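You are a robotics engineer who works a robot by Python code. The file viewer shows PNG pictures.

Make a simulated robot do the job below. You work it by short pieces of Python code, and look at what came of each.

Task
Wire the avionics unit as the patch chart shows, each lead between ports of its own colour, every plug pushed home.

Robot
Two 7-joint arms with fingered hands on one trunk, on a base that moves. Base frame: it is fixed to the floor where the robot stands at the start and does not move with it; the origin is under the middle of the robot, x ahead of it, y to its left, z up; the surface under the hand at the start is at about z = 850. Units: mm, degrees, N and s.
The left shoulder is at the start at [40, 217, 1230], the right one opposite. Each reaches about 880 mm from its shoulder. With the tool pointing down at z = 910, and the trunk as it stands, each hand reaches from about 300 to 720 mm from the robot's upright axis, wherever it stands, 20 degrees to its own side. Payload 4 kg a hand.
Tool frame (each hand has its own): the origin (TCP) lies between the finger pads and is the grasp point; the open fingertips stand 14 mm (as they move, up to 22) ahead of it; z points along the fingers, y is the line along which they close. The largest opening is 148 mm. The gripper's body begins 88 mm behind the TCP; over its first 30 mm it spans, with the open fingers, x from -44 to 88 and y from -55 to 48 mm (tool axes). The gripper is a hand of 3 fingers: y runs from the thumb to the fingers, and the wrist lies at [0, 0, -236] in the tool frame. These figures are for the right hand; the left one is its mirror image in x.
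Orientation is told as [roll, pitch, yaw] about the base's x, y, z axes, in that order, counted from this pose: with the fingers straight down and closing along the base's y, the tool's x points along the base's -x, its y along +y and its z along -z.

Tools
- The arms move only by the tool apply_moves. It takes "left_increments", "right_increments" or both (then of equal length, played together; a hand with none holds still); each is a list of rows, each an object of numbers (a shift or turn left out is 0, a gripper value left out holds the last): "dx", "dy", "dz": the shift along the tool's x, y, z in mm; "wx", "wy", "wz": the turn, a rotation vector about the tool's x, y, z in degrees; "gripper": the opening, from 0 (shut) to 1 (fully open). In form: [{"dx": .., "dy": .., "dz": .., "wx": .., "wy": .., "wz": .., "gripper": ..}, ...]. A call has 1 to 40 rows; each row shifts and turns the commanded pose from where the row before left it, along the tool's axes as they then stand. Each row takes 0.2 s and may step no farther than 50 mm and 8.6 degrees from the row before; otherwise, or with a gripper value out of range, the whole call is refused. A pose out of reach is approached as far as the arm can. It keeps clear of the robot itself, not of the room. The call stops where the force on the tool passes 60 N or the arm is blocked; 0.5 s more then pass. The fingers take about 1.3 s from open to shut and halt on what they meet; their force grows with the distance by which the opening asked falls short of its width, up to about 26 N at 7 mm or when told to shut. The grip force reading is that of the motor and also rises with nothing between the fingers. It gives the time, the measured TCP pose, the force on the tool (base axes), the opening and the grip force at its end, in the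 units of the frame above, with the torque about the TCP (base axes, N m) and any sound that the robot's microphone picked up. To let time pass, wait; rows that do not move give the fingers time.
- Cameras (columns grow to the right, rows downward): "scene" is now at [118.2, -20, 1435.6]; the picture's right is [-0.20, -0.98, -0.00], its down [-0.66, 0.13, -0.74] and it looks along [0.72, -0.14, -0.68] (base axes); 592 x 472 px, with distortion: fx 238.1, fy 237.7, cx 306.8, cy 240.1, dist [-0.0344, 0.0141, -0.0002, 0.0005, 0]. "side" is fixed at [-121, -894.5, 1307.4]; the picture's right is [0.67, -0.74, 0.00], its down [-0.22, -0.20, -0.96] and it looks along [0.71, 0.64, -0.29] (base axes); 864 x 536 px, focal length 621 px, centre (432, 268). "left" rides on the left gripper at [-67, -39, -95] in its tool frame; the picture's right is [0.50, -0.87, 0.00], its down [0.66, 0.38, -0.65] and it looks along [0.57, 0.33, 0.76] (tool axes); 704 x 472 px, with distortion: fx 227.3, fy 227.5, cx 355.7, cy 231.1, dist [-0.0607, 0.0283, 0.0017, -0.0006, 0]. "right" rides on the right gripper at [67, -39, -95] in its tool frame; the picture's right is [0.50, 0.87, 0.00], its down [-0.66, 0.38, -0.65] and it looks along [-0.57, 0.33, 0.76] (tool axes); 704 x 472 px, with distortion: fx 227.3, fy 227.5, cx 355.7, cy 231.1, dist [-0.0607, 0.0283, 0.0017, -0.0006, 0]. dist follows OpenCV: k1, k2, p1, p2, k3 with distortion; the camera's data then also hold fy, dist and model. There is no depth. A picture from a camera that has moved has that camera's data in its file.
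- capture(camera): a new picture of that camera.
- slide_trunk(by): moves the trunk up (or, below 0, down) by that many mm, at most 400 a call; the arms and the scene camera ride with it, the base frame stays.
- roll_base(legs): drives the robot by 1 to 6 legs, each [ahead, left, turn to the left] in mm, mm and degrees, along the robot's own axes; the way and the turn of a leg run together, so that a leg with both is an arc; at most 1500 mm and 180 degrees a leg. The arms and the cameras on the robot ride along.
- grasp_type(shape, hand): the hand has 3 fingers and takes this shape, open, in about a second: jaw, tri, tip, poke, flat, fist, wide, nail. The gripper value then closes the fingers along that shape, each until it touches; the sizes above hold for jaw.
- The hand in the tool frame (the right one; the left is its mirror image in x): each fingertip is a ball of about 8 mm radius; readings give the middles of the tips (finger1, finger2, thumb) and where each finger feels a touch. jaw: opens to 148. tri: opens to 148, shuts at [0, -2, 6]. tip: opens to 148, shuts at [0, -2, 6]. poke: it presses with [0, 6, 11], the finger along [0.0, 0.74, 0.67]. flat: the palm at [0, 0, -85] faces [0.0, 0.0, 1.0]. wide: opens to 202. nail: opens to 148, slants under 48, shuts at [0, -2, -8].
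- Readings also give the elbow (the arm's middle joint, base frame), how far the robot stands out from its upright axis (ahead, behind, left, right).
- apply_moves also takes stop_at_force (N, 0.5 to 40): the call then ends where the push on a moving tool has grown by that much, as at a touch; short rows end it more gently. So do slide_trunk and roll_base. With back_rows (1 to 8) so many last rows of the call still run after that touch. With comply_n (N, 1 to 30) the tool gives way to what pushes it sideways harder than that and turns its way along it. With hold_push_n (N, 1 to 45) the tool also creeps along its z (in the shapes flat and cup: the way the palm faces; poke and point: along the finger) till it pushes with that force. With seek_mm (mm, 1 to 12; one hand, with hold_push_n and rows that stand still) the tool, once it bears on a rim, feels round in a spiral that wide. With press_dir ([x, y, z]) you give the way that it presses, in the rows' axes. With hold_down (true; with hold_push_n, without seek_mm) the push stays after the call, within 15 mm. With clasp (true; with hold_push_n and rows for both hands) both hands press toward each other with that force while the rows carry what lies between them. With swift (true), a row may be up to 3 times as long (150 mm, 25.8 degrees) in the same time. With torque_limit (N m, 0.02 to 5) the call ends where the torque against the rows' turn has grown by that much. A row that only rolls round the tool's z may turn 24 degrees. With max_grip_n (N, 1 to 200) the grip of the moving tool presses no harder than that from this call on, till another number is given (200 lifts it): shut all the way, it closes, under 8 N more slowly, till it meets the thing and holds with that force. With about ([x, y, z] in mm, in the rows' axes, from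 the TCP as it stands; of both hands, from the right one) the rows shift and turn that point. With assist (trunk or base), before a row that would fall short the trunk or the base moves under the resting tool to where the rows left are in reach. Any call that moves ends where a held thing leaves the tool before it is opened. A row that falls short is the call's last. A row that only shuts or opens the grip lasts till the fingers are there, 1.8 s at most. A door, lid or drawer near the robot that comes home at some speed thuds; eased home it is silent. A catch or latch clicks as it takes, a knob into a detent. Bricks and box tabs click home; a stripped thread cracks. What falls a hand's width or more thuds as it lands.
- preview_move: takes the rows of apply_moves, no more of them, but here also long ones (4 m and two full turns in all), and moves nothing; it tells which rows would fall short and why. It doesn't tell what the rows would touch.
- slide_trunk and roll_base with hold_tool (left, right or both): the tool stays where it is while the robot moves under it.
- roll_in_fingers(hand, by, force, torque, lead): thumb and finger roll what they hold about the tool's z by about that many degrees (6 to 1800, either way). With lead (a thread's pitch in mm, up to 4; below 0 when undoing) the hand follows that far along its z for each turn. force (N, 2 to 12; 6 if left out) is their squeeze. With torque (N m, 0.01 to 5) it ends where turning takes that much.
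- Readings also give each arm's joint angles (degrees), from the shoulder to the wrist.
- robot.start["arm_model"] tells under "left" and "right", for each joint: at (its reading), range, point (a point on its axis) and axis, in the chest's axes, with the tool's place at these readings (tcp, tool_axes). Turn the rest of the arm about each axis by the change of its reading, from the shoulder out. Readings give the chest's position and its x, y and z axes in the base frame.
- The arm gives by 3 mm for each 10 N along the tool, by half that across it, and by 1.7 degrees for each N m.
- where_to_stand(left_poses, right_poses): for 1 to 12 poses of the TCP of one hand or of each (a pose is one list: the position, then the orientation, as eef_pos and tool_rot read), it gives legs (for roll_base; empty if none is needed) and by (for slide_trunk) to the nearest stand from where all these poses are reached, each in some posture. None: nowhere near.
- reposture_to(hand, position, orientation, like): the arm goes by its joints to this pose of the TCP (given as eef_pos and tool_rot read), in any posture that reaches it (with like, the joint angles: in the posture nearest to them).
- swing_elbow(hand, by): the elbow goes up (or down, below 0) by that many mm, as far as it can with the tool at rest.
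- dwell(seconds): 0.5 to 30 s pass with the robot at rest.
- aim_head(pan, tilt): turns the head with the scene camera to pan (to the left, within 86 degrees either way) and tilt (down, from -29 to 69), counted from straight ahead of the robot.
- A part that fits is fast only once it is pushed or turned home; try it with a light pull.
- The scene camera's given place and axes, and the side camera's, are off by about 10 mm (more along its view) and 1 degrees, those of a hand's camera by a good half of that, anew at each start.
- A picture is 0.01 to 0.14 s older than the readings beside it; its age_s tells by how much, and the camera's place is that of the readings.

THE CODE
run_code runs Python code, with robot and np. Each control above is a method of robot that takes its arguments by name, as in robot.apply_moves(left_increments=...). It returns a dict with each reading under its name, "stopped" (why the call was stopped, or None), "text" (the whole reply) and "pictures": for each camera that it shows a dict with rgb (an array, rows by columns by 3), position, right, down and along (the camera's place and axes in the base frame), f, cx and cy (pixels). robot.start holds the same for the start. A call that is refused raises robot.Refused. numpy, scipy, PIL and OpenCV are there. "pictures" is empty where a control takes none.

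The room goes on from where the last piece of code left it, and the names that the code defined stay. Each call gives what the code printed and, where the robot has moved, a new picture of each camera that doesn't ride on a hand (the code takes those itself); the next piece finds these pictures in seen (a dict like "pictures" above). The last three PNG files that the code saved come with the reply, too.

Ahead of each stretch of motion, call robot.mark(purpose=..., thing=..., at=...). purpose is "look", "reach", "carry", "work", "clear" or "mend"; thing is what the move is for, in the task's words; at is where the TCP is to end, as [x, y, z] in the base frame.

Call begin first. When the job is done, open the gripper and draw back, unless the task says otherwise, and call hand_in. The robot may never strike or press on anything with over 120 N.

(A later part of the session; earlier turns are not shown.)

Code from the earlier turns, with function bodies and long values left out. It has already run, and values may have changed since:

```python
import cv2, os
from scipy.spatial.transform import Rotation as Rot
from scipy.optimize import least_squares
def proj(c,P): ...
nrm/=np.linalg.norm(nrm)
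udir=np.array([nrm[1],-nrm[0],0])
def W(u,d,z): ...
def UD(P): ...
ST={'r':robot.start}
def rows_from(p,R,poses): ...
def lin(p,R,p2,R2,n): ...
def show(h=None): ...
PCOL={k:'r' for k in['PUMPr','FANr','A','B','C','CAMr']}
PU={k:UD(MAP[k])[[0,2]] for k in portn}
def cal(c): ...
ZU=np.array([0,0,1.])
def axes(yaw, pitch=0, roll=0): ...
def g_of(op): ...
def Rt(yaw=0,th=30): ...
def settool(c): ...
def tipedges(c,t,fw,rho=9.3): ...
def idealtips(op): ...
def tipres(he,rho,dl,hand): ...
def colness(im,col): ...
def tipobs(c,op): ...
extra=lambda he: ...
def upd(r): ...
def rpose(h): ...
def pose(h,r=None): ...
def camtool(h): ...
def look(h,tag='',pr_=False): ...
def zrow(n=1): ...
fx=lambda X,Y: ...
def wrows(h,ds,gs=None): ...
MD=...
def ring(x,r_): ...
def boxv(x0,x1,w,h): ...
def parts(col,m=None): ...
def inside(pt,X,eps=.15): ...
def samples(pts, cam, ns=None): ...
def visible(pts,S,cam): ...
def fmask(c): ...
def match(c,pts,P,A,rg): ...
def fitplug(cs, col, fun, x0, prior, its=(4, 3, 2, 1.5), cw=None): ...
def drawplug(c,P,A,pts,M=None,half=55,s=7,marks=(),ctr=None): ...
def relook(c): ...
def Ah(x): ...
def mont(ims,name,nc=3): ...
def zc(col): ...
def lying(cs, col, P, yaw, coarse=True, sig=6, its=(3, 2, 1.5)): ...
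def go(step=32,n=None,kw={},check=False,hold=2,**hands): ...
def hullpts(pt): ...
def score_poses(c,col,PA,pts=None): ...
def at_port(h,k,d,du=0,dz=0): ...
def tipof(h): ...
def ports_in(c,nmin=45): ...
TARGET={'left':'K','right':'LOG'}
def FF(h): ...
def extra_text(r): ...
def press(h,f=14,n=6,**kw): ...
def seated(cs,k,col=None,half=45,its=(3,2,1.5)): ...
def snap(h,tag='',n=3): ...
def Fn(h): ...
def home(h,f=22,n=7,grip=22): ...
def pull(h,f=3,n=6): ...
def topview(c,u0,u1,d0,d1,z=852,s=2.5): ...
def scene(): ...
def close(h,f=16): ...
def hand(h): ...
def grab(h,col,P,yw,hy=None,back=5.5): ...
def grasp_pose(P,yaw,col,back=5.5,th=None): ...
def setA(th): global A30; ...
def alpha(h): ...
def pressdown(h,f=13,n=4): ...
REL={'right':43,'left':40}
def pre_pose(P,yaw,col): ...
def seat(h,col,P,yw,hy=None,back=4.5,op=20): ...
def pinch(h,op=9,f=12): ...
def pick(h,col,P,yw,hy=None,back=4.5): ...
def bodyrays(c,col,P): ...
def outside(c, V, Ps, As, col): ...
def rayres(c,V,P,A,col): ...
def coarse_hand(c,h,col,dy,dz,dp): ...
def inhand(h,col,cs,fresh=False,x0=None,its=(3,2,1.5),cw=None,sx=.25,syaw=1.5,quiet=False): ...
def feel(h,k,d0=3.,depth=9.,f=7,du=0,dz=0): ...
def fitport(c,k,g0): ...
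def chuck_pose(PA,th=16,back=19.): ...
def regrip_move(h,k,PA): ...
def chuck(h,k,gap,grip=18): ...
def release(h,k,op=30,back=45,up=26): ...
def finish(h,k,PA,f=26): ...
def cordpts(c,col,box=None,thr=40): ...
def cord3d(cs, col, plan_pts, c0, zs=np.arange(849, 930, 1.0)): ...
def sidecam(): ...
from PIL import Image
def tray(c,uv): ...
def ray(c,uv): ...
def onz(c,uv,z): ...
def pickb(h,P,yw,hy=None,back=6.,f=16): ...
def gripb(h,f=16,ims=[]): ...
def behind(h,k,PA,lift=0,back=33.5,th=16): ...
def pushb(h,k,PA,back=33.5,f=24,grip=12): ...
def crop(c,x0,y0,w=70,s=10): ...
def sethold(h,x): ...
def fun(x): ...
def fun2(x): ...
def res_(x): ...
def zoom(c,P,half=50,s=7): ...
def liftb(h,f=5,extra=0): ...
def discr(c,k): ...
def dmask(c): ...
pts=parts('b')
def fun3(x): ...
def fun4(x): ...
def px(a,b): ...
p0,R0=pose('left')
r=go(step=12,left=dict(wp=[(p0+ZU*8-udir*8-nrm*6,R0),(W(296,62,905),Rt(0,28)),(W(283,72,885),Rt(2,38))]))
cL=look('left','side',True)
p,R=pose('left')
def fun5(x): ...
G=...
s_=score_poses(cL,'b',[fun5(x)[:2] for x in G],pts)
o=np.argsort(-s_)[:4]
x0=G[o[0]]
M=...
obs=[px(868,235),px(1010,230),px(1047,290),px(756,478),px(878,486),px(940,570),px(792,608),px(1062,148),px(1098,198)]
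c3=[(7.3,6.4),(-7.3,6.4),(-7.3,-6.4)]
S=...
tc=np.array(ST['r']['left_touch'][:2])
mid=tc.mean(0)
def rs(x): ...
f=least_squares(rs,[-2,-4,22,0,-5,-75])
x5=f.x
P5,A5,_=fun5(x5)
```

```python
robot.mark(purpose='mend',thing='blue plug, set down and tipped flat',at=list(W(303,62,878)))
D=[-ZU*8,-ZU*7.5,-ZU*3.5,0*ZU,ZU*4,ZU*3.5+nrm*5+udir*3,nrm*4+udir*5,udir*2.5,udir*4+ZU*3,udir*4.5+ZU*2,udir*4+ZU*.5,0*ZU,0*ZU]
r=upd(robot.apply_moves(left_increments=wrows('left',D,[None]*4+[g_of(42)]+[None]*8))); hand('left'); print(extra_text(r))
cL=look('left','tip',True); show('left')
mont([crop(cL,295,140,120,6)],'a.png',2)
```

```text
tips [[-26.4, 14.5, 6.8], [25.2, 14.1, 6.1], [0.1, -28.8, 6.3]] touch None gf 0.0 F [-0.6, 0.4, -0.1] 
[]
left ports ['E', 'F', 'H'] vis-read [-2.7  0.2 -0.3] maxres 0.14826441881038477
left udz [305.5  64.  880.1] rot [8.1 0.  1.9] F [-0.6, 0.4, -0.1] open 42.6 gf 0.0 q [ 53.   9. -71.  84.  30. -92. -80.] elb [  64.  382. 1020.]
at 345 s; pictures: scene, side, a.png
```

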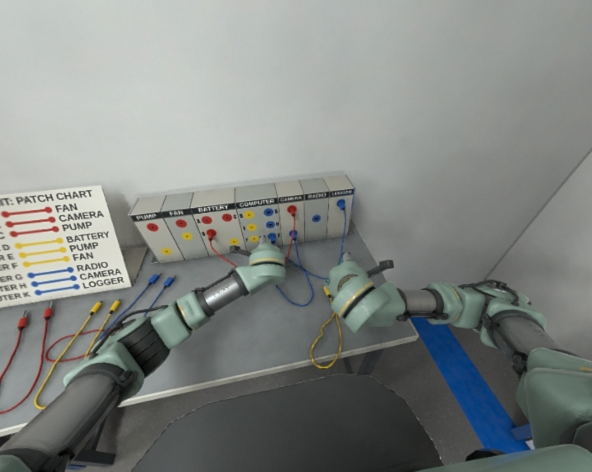

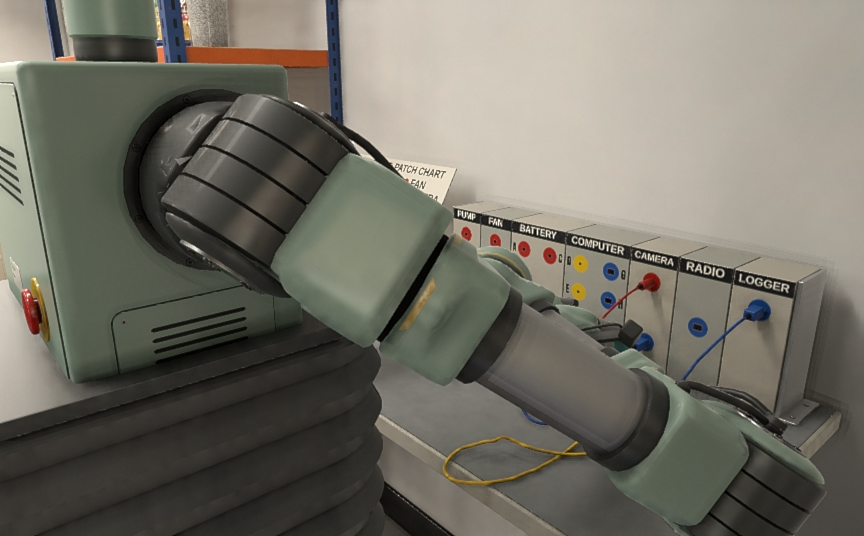

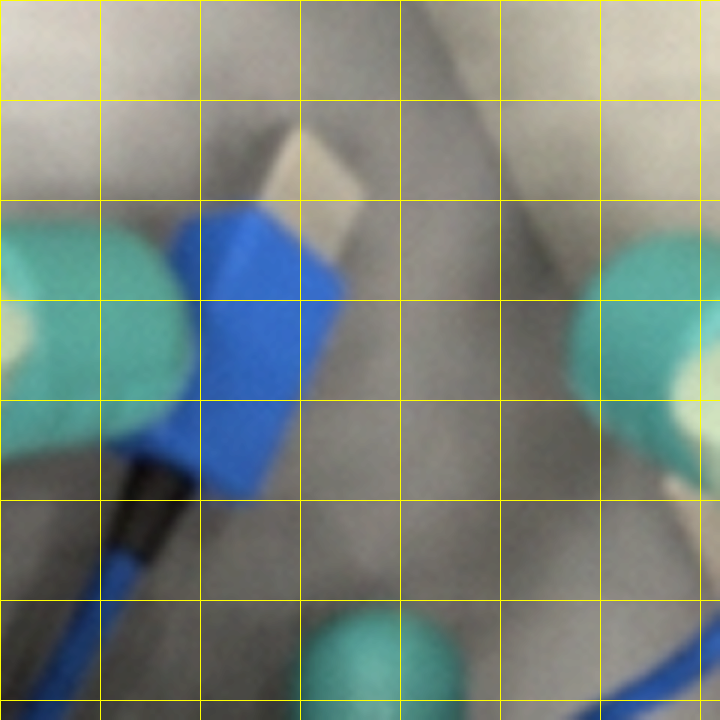

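```python
def lightpinch(h,col='b',op=9,f=10):
    pressdown(h,f,3)
    r=upd(robot.apply_moves(**{h+'_increments':wrows(h,[-ZU*.4,0*ZU,0*ZU,0*ZU],[g_of(op),None,None,None])},max_grip_n=3)); hand(h)
    r=upd(robot.apply_moves(**{h+'_increments':wrows(h,[ZU*3,ZU*4,ZU*6,ZU*7,ZU*5,0*ZU,0*ZU])},max_grip_n=2.5)); hand(h)
    t=r.get(h+'_touch'); return bool(t) and t[0] is not None and t[1] is not None
TH=33
Pa,ya,i0=lying([cL],'b',onz(cL,(295+235/6,140+350/6),856),5)
robot.mark(purpose='mend',thing='blue plug, picked up again',at=list(grasp_pose(Pa,ya,'b',6)[0]))
p,R=grasp_pose(Pa,ya,'b',6); p0,R0=pose('left'); REL['left']=TH
ps=lin(p0,R0,p+ZU*6,R,3)+[(p+ZU*1.5,R),(p+ZU*.5,R),(p+ZU*.5,R)]; ps[2]=ps[2]+(g_of(24),)
r=upd(robot.apply_moves(left_increments=rows_from(p0,R0,ps),max_grip_n=3))
c=look('left','seat'); Pa,ya,ims=lying([c],'b',Pa,ya,coarse=False); pp,RR=pose('left'); off=axes(ya).T@(Pa-(pp+RR@[0,8,6.])); print('plug from pinch',off)
if abs(off[0]-6)<3 and abs(off[1])<3:
    ok=lightpinch('left'); print(ok)
    if ok: c=look('left','held'); ims+=inhand('left','b',[c],fresh=True); alpha('left')
mont(i0+ims,'a.png')
```

```text
lying b [294.7  55.2 854.5] 18.8 n [152]
lying b [295.4  51.4 854.5] 19.3 n [137]
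plug from pinch [ 9.6 -1.2 -4.7]
at 347 s; pictures: scene, side, a.png
```

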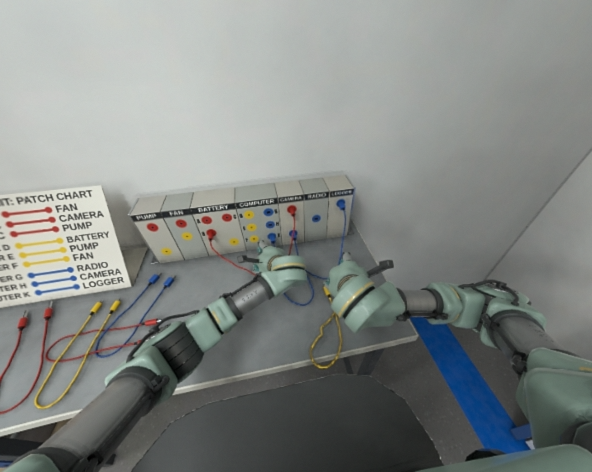

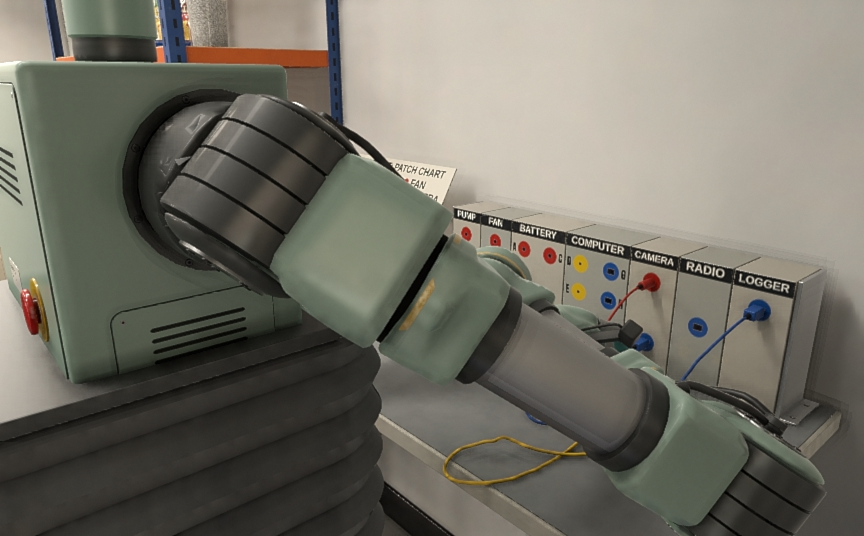

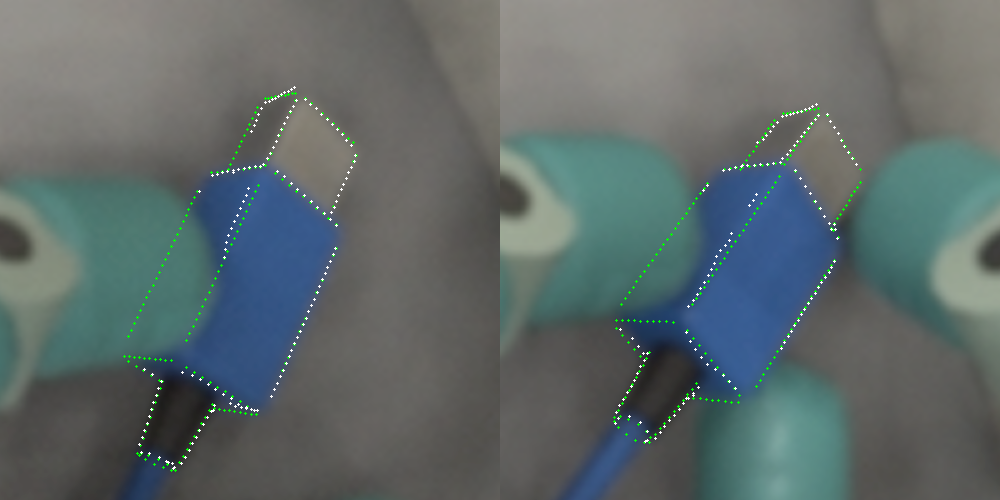

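```python
A_=axes(ya); r=upd(robot.apply_moves(left_increments=wrows('left',[A_[:,0]*2.8-A_[:,1]*1.])))
ok=lightpinch('left'); print(ok)
if ok: c=look('left','held'); ims=inhand('left','b',[c],fresh=True); alpha('left'); mont(ims,'a.png')
```

```text
tips [[-18.2, 8.5, 4.6], [16.7, 6.9, 5.5], [0.4, -20.9, 6.0]] touch [[-20.6, 16.4, 11.2], [20.0, 15.3, 11.1], None] gf 0.0 F [-2.0, 1.3, 9.5] 
 tips [[-13.6, 4.7, 7.0], [14.5, 5.2, 7.9], [0.0, -12.1, 5.6]] touch [[-11.0, 8.1, 8.7], [10.9, 8.0, 8.9], None] gf 0.1 F [-0.3, 0.6, 5.2] 
 tips [[-14.0, 7.6, 7.8], [12.1, 7.2, 7.1], [0.0, -12.1, 5.6]] touch [[-7.2, 6.1, 5.6], [8.2, 6.3, 7.2], None] gf 0.1 F [0.1, 0.6, 0.3] 
True
left in tool [ 0.3 -3.7 22.3 -1.   2.5  0.6] n [72] | tip udz [287.1  26.9 881.4] ypr [17.6  2.4  0.8]
 tips from plug front (along, side, up) [-18.5   0.9  -0.4] thumb [-8.7  0.3 16.5] gap 26.1
at 352 s; pictures: scene, side, a.png
```

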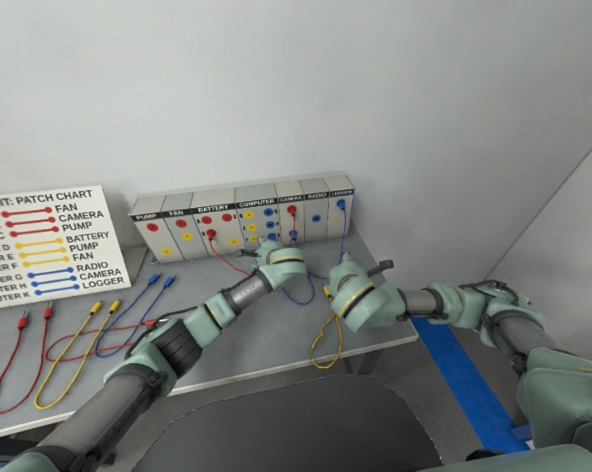

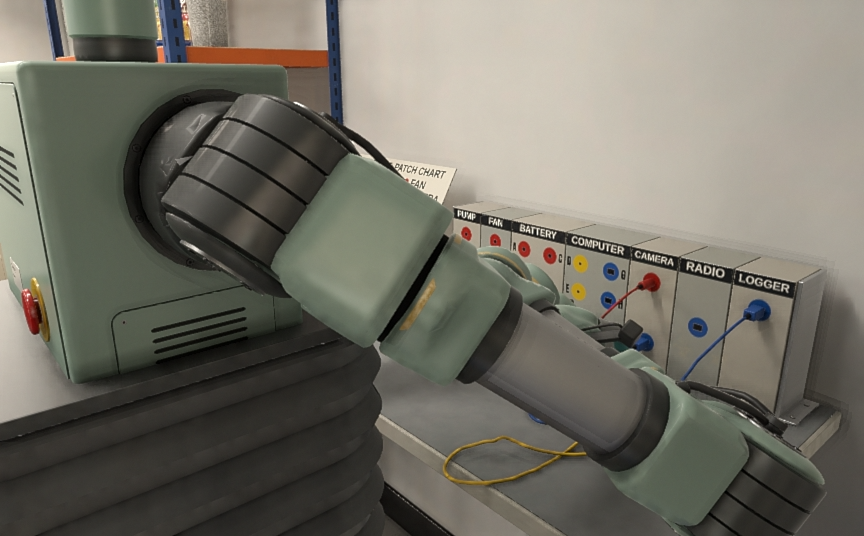

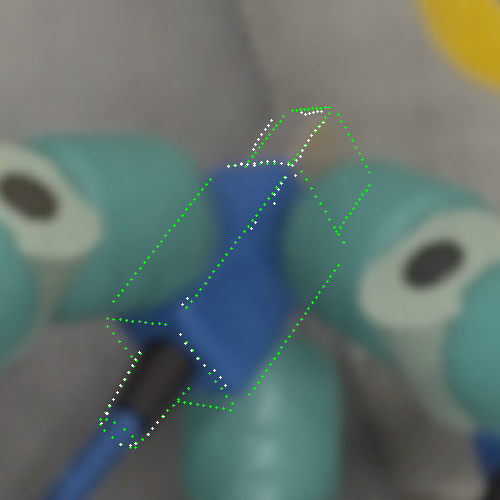

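```python
r=upd(robot.apply_moves(left_increments=[dict(gripper=g_of(5)),dict(dx=0.)],max_grip_n=3.5)); hand('left')
pl,Rl=at_port('left','H',16); p0,R0=pose('left')
robot.mark(purpose='carry',thing='blue plug to COMPUTER H',at=list(pl))
r=go(step=16,left=dict(wp=[(W(308,64,935),Rt(8,34)),(pl,Rl)])); hand('left')
cL=look('left','port',True); ims=inhand('left','b',[cL]); alpha('left'); print(UD(tipof('left'))-[PU['H'][0],0,PU['H'][1]])
mont(ims+[crop(cL,315,165,84,6)],'a.png')
```

```text
tips [[-14.0, 4.9, 6.6], [13.9, 4.9, 6.7], [0.3, -9.0, 5.5]] touch [[-7.9, 5.2, 7.0], [8.0, 5.5, 6.9], [-0.6, -2.9, 8.3]] gf 3.6 F [-0.1, -0.6, -0.1] 
 tips [[-14.0, 4.9, 6.6], [13.9, 4.9, 6.7], [0.3, -9.0, 5.5]] touch [[-7.5, 4.3, 5.9], [8.0, 4.8, 7.2], [0.3, -3.1, 7.8]] gf 3.6 F [0.7, -0.9, 0.3] 
left ports ['D', 'E', 'F', 'G', 'H'] vis-read [-2.2  0.   0.3] maxres 0.18175111153644252
left in tool [ 0.1 -4.1 22.9 -0.1  1.3 -0.7] n [73] | tip udz [332.1  14.  947. ] ypr [ 1.  -1.2 -1.6]
 tips from plug front (along, side, up) [-18.5   0.1   1.7] thumb [-11.6  -0.4  13.8] gap 27.9
[-4.  14.  -0.1]
at 356 s; pictures: scene, side, a.png
```

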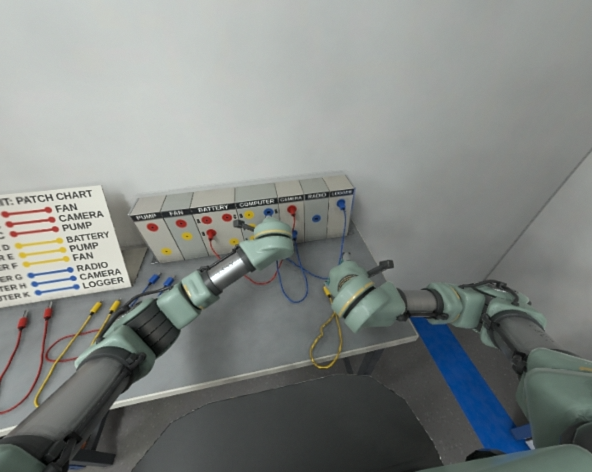

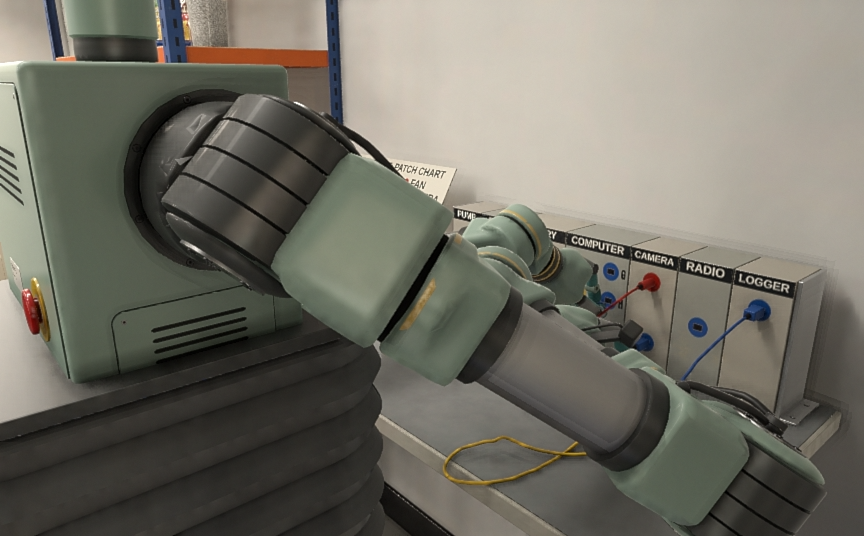

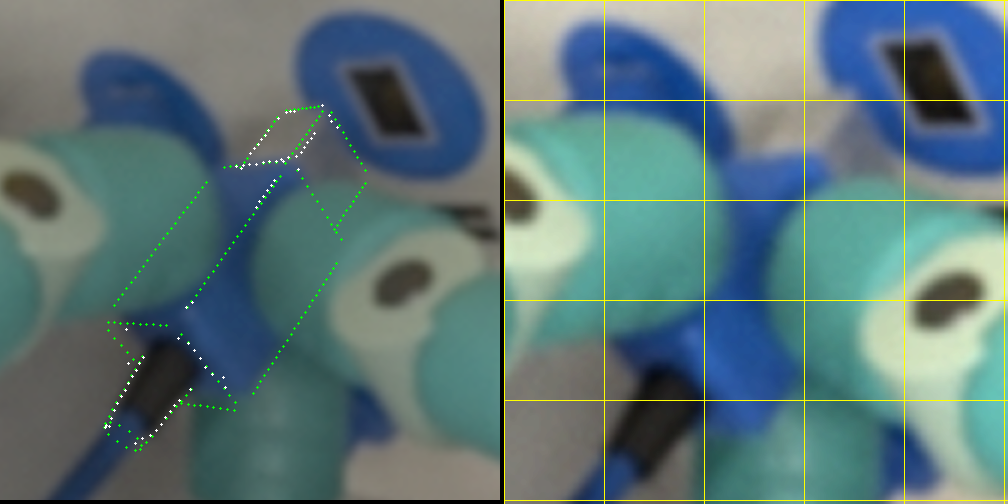

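```python
sethold('left',[.1,-3.7,22.9,-0.3,0.2,-.3])
d_,c_,im=feel('left','H',2.5,7,4); x,PA,im2=fitport(c_,'H',9); mont([im,im2],'a.png')
```

```text
feel H stopped in row 5 (left hand): the force on the tool changed  of 7 tip-port [0.8 3.7 0.4] F [-1.4  2.1 -0.7] None
 tips [[-14.1, 5.6, 6.6], [13.9, 4.9, 6.7], [0.3, -9.0, 5.5]] touch [[-7.7, 5.4, 7.0], [8.1, 4.4, 6.9], [0.9, -2.2, 8.3]] gf 3.9 F [-1.9, 1.6, -0.7] 
in port H gap,yaw,pitch,du,dz [13.9  1.7  1.4  0.3 -0.2] n 77
at 357 s; pictures: scene, side, a.png
```

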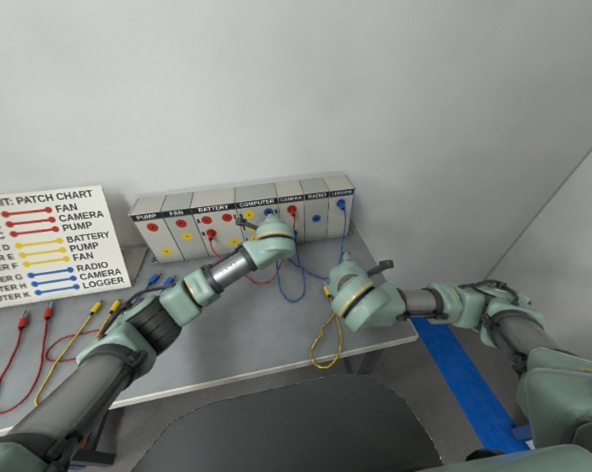

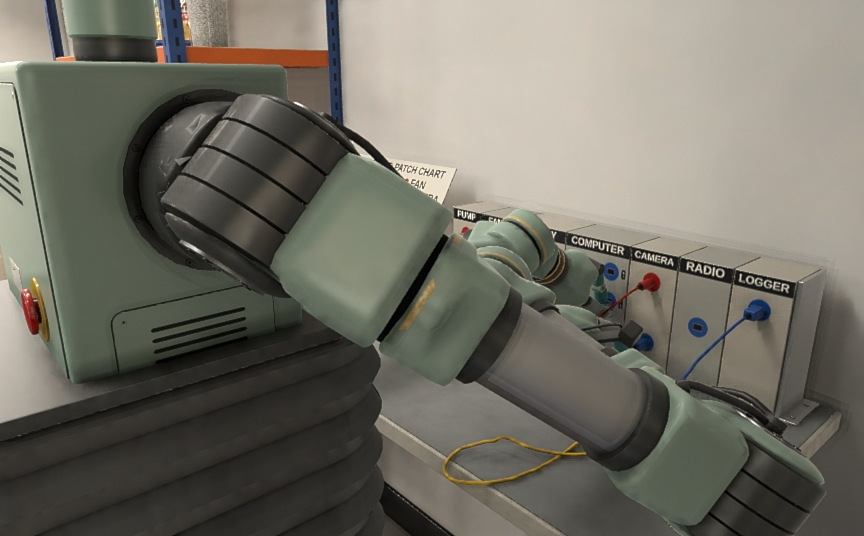

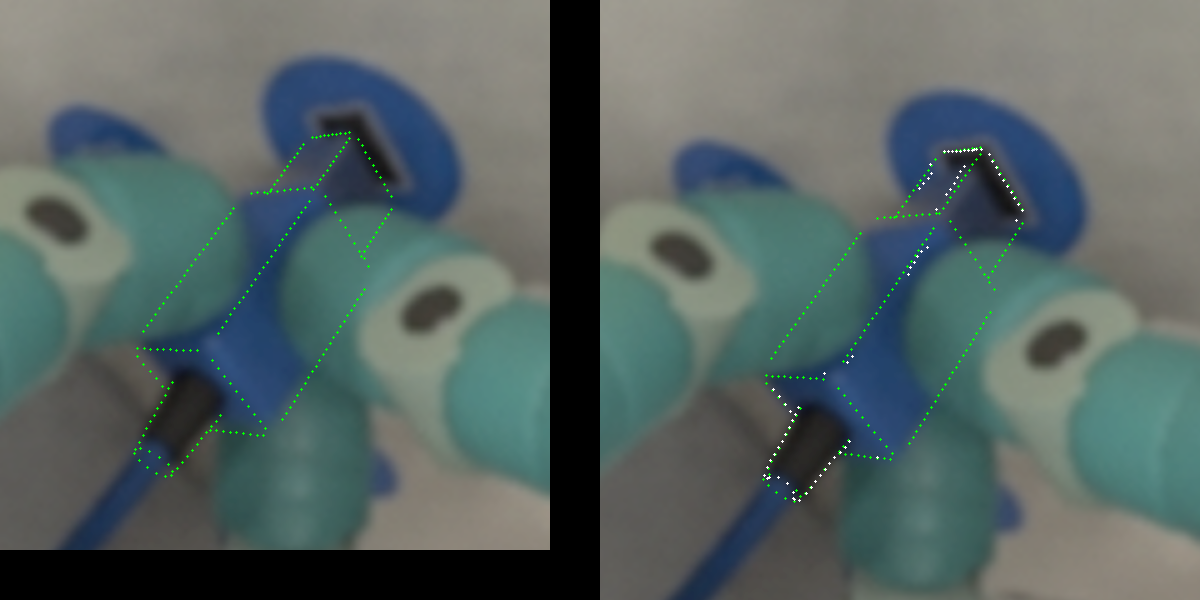

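```python
print(ST['r']['text'][:420]); print(ST['r']['left_moment'])
cL=look('left','x'); cR=look('right','x'); cD=sidecam(); cS=scene()
Image.fromarray(np.hstack([cL['rgb'],cR['rgb']])).save('c.png')
mont([zoom(cD,W(350,70,970),60,6),zoom(cS,W(350,70,970),45,8)],'a.png',2)
```

```text
t: 357.4
left_eef_pos: [755.9, -466.1, 958.5]
left_tool_rot: [-56.5, -0.5, 83.1]
left_wrist_force: [-1.9, 1.6, -0.7]
left_moment: [-0.01, 0.03, -0.02]
left_opening: 8.6
left_finger_force: 3.9
left_shape: jaw
left_fingertips: [[-14.1, 5.6, 6.6], [13.9, 4.9, 6.7], [0.3, -9.0, 5.5]]
left_touch: [[-7.7, 5.4, 7.0], [8.1, 4.4, 6.9], [0.9, -2.2, 8.3]]
left_joint angles: [58.1, 4.2, -67.8, 82.3, 31.2, -95.0, -84.1]
left_elbo
[-0.01, 0.03, -0.02]
at 357 s; pictures: c.png, a.png
```

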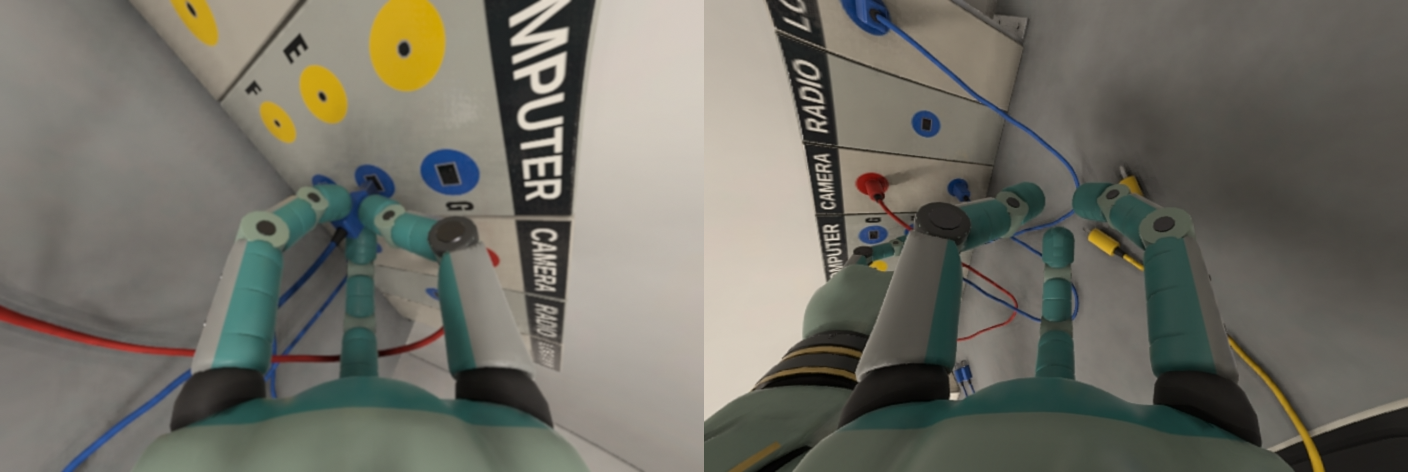

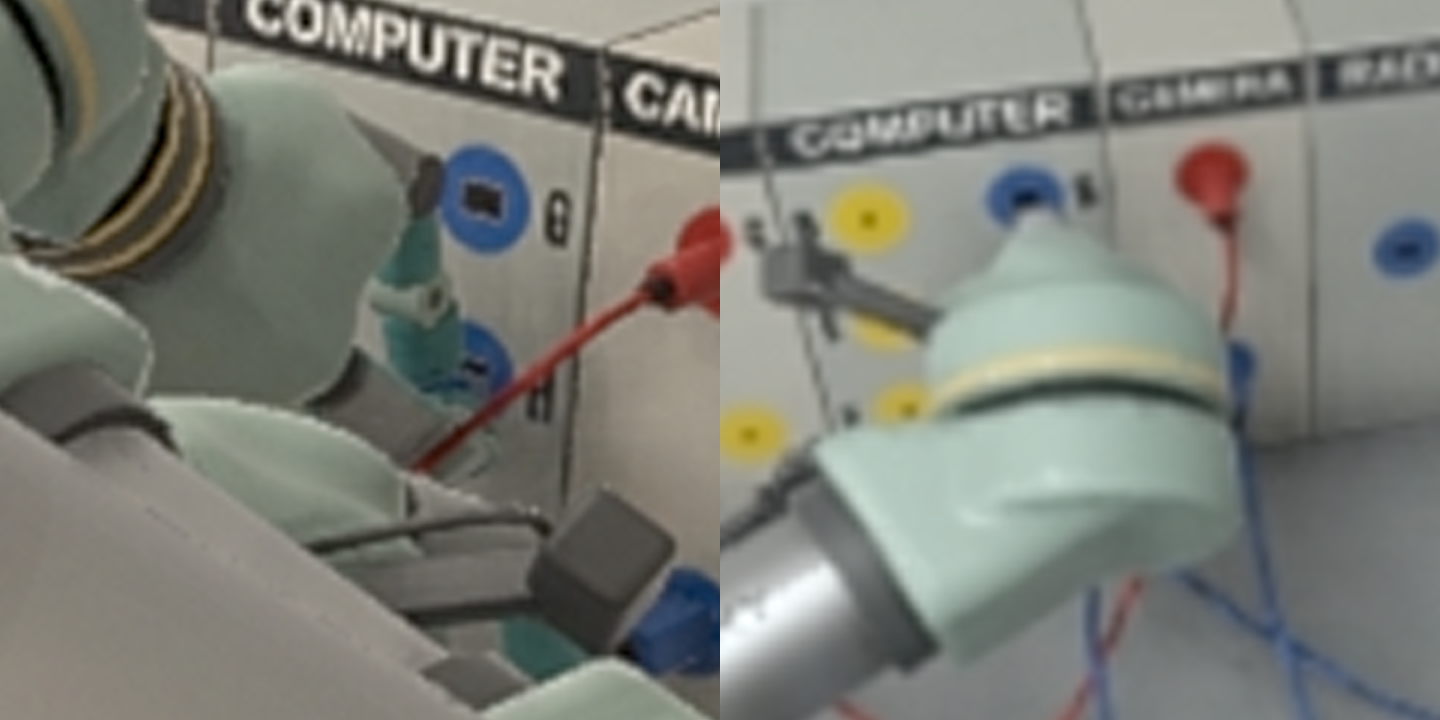

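```python
Pk=W(PU['H'][0],0,PU['H'][1]); u0=proj(cL,Pk)[0]
J=np.array([proj(cL,Pk+v)[0]-u0 for v in(udir,-nrm,ZU)]).T; print(u0,J)
im=cv2.resize(cL['rgb'][160:210,345:395],None,fx=18,fy=18,interpolation=cv2.INTER_CUBIC)
im=np.clip((im.astype(float)-im.mean())*2.2+135,0,255).astype(np.uint8); im[::90]=(255,255,0); im[:,::90]=(255,255,0)
for d0_,colr in((0,(255,0,0)),):
    q=proj(cL,[Pk-nrm*d0_+udir*a+ZU*b for a,b in[(-6.3,-4.2),(-6.3,4.2),(6.3,4.2),(6.3,-4.2)]]); cv2.polylines(im,[np.round((q-[345,160]+.5)*18).astype(np.int32)],True,colr,1)
Image.fromarray(im).save('a.png')
```

```text
[373.7 182.5] [[ 0.7 -0.7  1.2]
 [ 1.2  1.  -0.1]]
at 357 s; pictures: a.png
```

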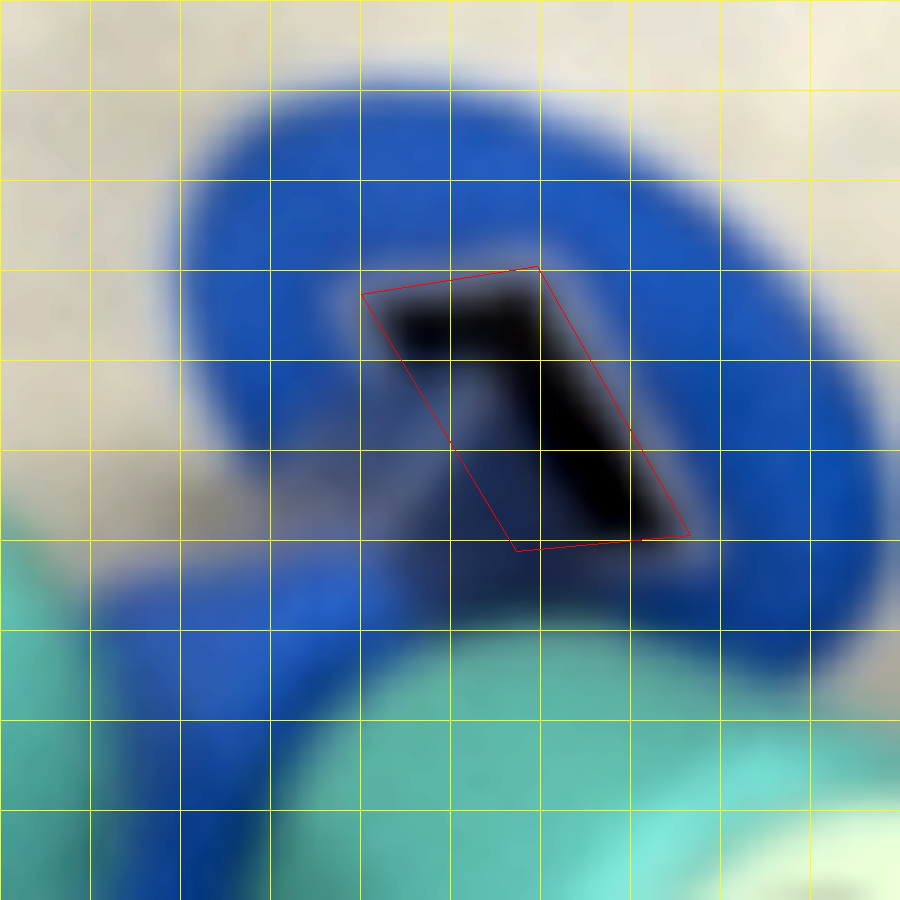

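```python
r=upd(robot.dwell(seconds=.6)); print(r['left_wrist_force'],r['left_moment'],Fn('left')); hand('left')
cL=look('left','x',True); print(UD(tipof('left'))-[PU['H'][0],0,PU['H'][1]])
Image.fromarray(cv2.resize(cL['rgb'],None,fx=2,fy=2,interpolation=cv2.INTER_CUBIC)).save('c.png')
```

```text
[-0.3, 0.1, 0.6] [-0.01, -0.01, -0.02] [-0.1  0.3  0.6]
 tips [[-13.8, 4.8, 6.9], [13.9, 4.9, 6.7], [0.3, -9.0, 5.5]] touch [[-8.0, 4.4, 6.8], [8.2, 5.3, 6.4], [0.0, -2.8, 8.8]] gf 3.4 F [-0.3, 0.1, 0.6] 
left ports ['D', 'E', 'F', 'G', 'H'] vis-read [-2.1 -0.7 -0.4] maxres 0.16939957941170292
[ 0.5  4.1 -0.1]
at 358 s; pictures: scene, side, c.png
```

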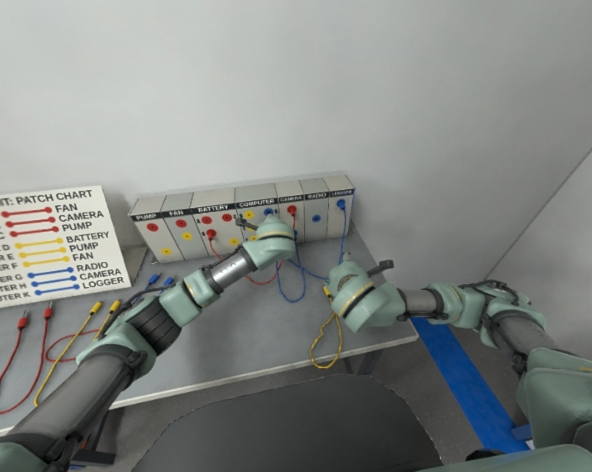

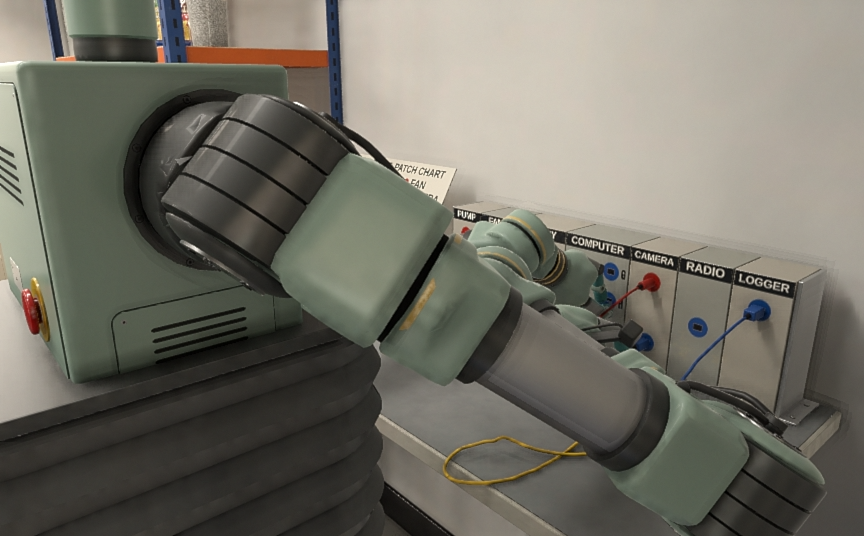

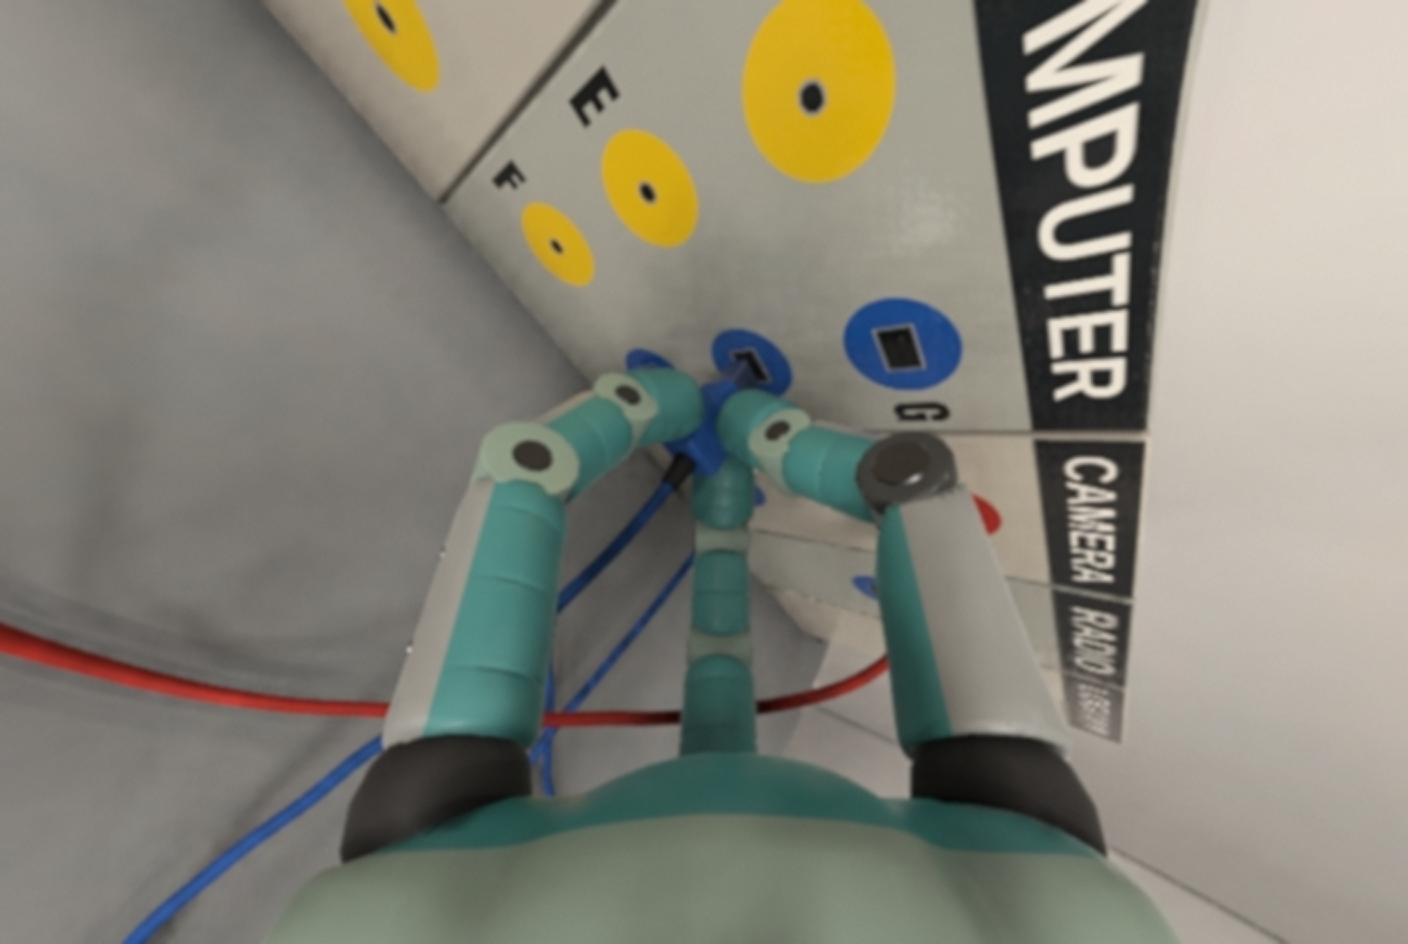

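```python
d_,c_,im=feel('left','H',3,7,4.5,du=-.9,dz=.6); x,PA,im2=fitport(c_,'H',9); mont([im,im2],'a.png')
```

```text
feel H stopped in row 4 (left hand): the force on the tool changed  of 5 tip-port [-0.   2.4 -0.3] F [0.7 0.1 0.4] None
 tips [[-11.9, 4.7, 6.7], [12.8, 4.8, 6.2], [0.3, -9.0, 5.5]] touch [[-7.3, 5.7, 5.8], [8.8, 6.1, 8.9], [-0.3, -3.6, 8.5]] gf 3.7 F [-0.2, -0.7, 0.4] 
in port H gap,yaw,pitch,du,dz [15.3  0.4  1.2  0.3 -0.2] n 79
at 359 s; pictures: scene, side, a.png
```

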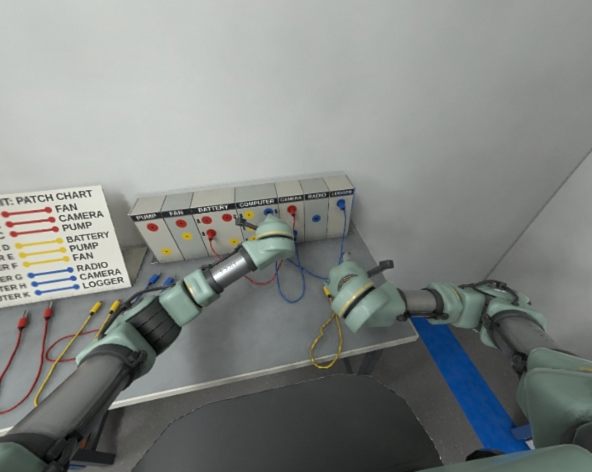

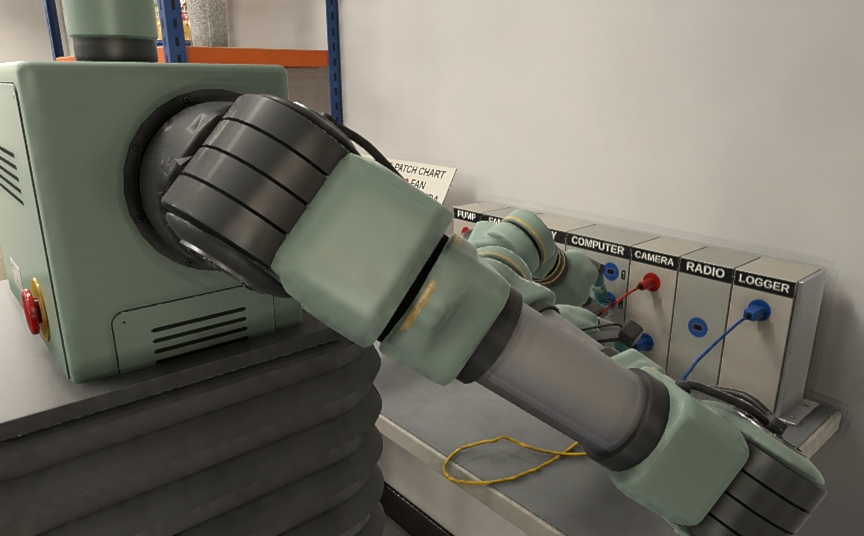

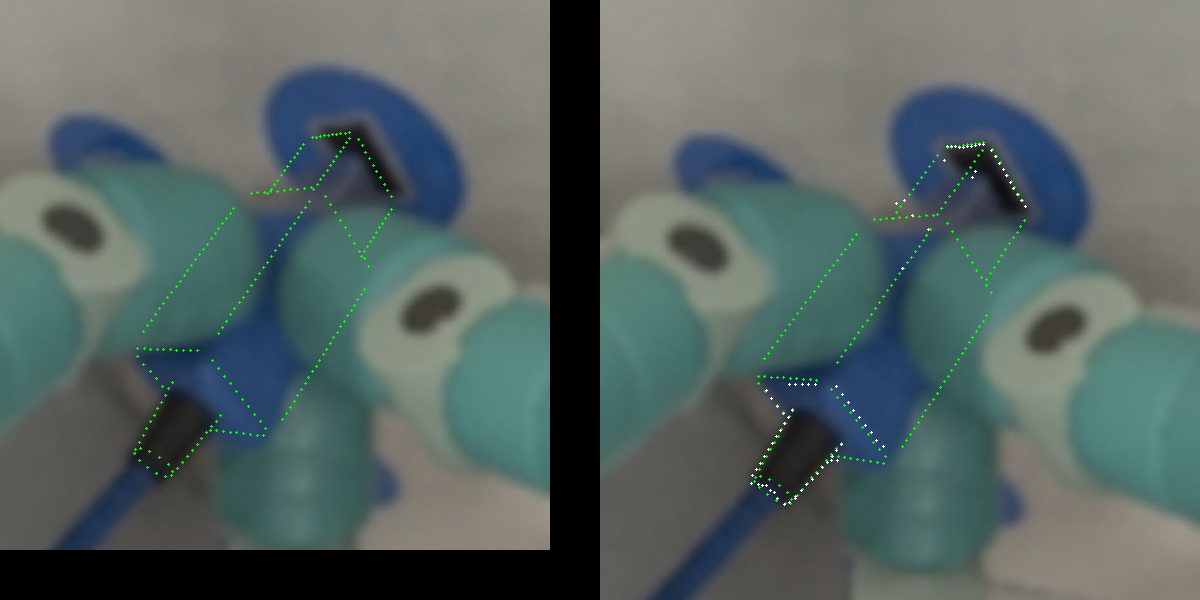

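```python
cL=look('left','x',True)
ims=inhand('left','b',[cL],x0=np.array([.3,-1.7,20.5,0,-1,0.])); alpha('left'); print(UD(tipof('left'))-[PU['H'][0],0,PU['H'][1]])
def pz(c,k,half=25,s=16,gain=2.2):
    Pk=W(PU[k][0],0,PU[k][1]); u0=proj(c,Pk-nrm*4)[0]; x0,y0=int(u0[0]-half),int(u0[1]-half)
    im=cv2.resize(c['rgb'][y0:y0+2*half,x0:x0+2*half],None,fx=s,fy=s,interpolation=cv2.INTER_CUBIC)
    im=np.clip((im.astype(float)-im.mean())*gain+135,0,255).astype(np.uint8); T=lambda q:np.round((proj(c,q)-[x0,y0]+.5)*s).astype(np.int32)
    a,b=(6.05,3.9) if PCOL[k]=='b' else (MD[PCOL[k]]['pd']/2,)*2
    for sa in(-1,1):
        for sb in(-1,1): cv2.polylines(im,[T([Pk+udir*a*sa+ZU*b*sb-nrm*d for d in(0,16)])],False,(255,0,0),1) if (PCOL[k]=='b') else None
    if PCOL[k]!='b': cv2.polylines(im,[T([Pk,Pk-nrm*30])],False,(255,0,0),1)
    return im
mont(ims+[pz(cL,'H')],'a.png',2)
```

```text
left ports ['D', 'E', 'F', 'G', 'H'] vis-read [-1.6  0.5  0.6] maxres 0.17308525909021455
left in tool [ 0.1 -3.1 18.4 -0.3  3.7  0.3] n [81] | tip udz [336.2   6.5 949.5] ypr [-0.2  3.5  0.7]
 tips from plug front (along, side, up) [-14.3  -0.4   0.8] thumb [-6.8 -0.1 12.4] gap 24.7
[0.1 6.5 2.4]
at 359 s; pictures: a.png
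```

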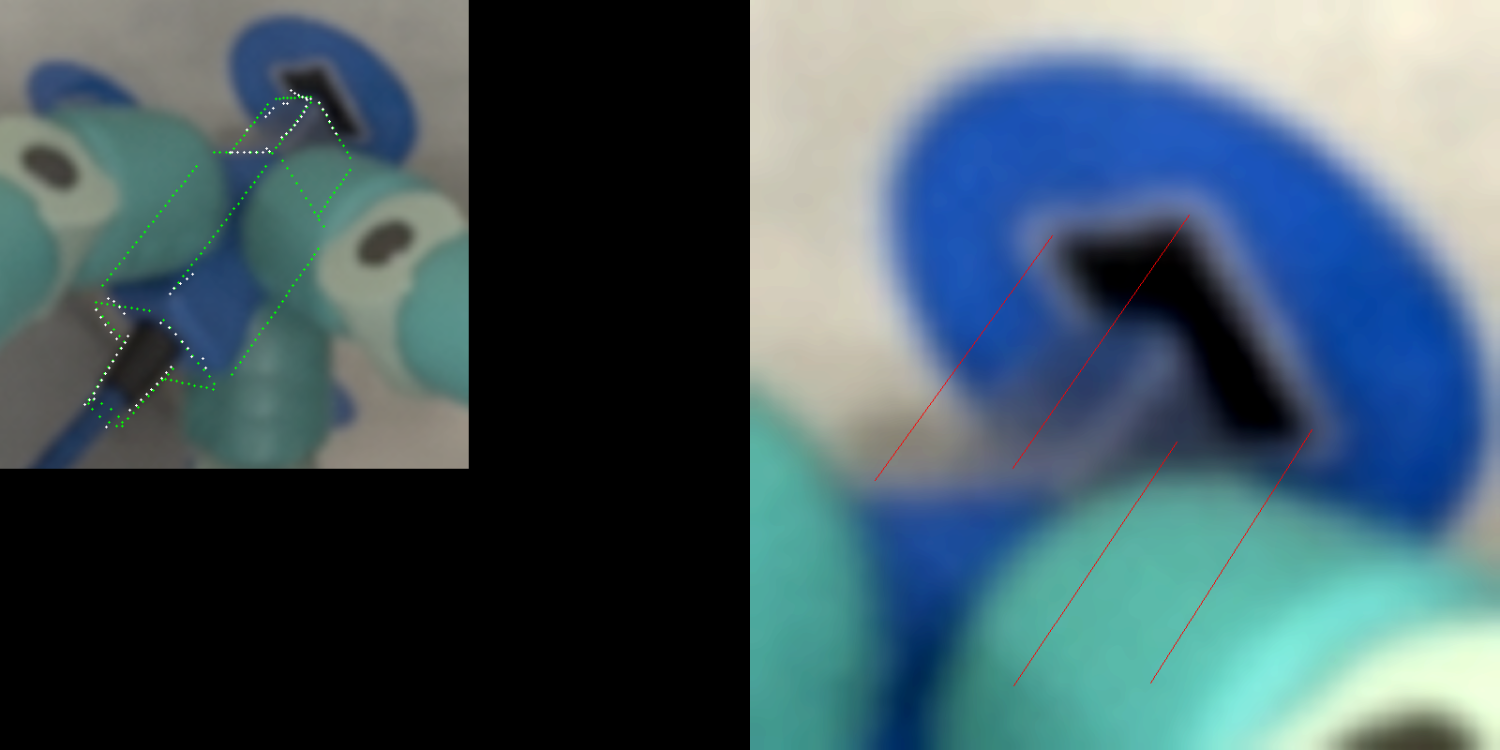

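```python
def creep(h,f=3,n=6,grip=None):
    R=pose(h)[1]; kw=dict(max_grip_n=grip) if grip else {}
    r=upd(robot.apply_moves(**{h+'_increments':[dict(dx=0.) for _ in range(n)]},hold_push_n=f,press_dir=[float(v) for v in R.T@nrm],**kw))
    c=look(h,'creep'); k=TARGET[h]; print('creep F',Fn(h),'tip-port',UD(tipof(h))-[PU[k][0],0,PU[k][1]],extra_text(r)); hand(h); return c
def aim(h,k,d,du=0,dz=0,turn=True):
    p,R=pose(h); p1,R1=at_port(h,k,d,du,dz)
    if not turn: R1=R; p1=p+W(PU[k][0]+du,d,PU[k][1]+dz)-tipof(h)
    r=upd(robot.apply_moves(**{h+'_increments':rows_from(p,R,lin(p,R,p1,R1,2)+[(p1,R1)]*2)}))
    c=look(h,'aim'); print('aim tip-port',UD(tipof(h))-[PU[k][0],0,PU[k][1]]); return c
c=aim('left','H',3.5,-1,1.2); i1=pz(c,'H',22,14); mont([i1],'a.png')
```

```text
aim tip-port [-1.2  4.6  1.9]
at 360 s; pictures: scene, side, a.png
```

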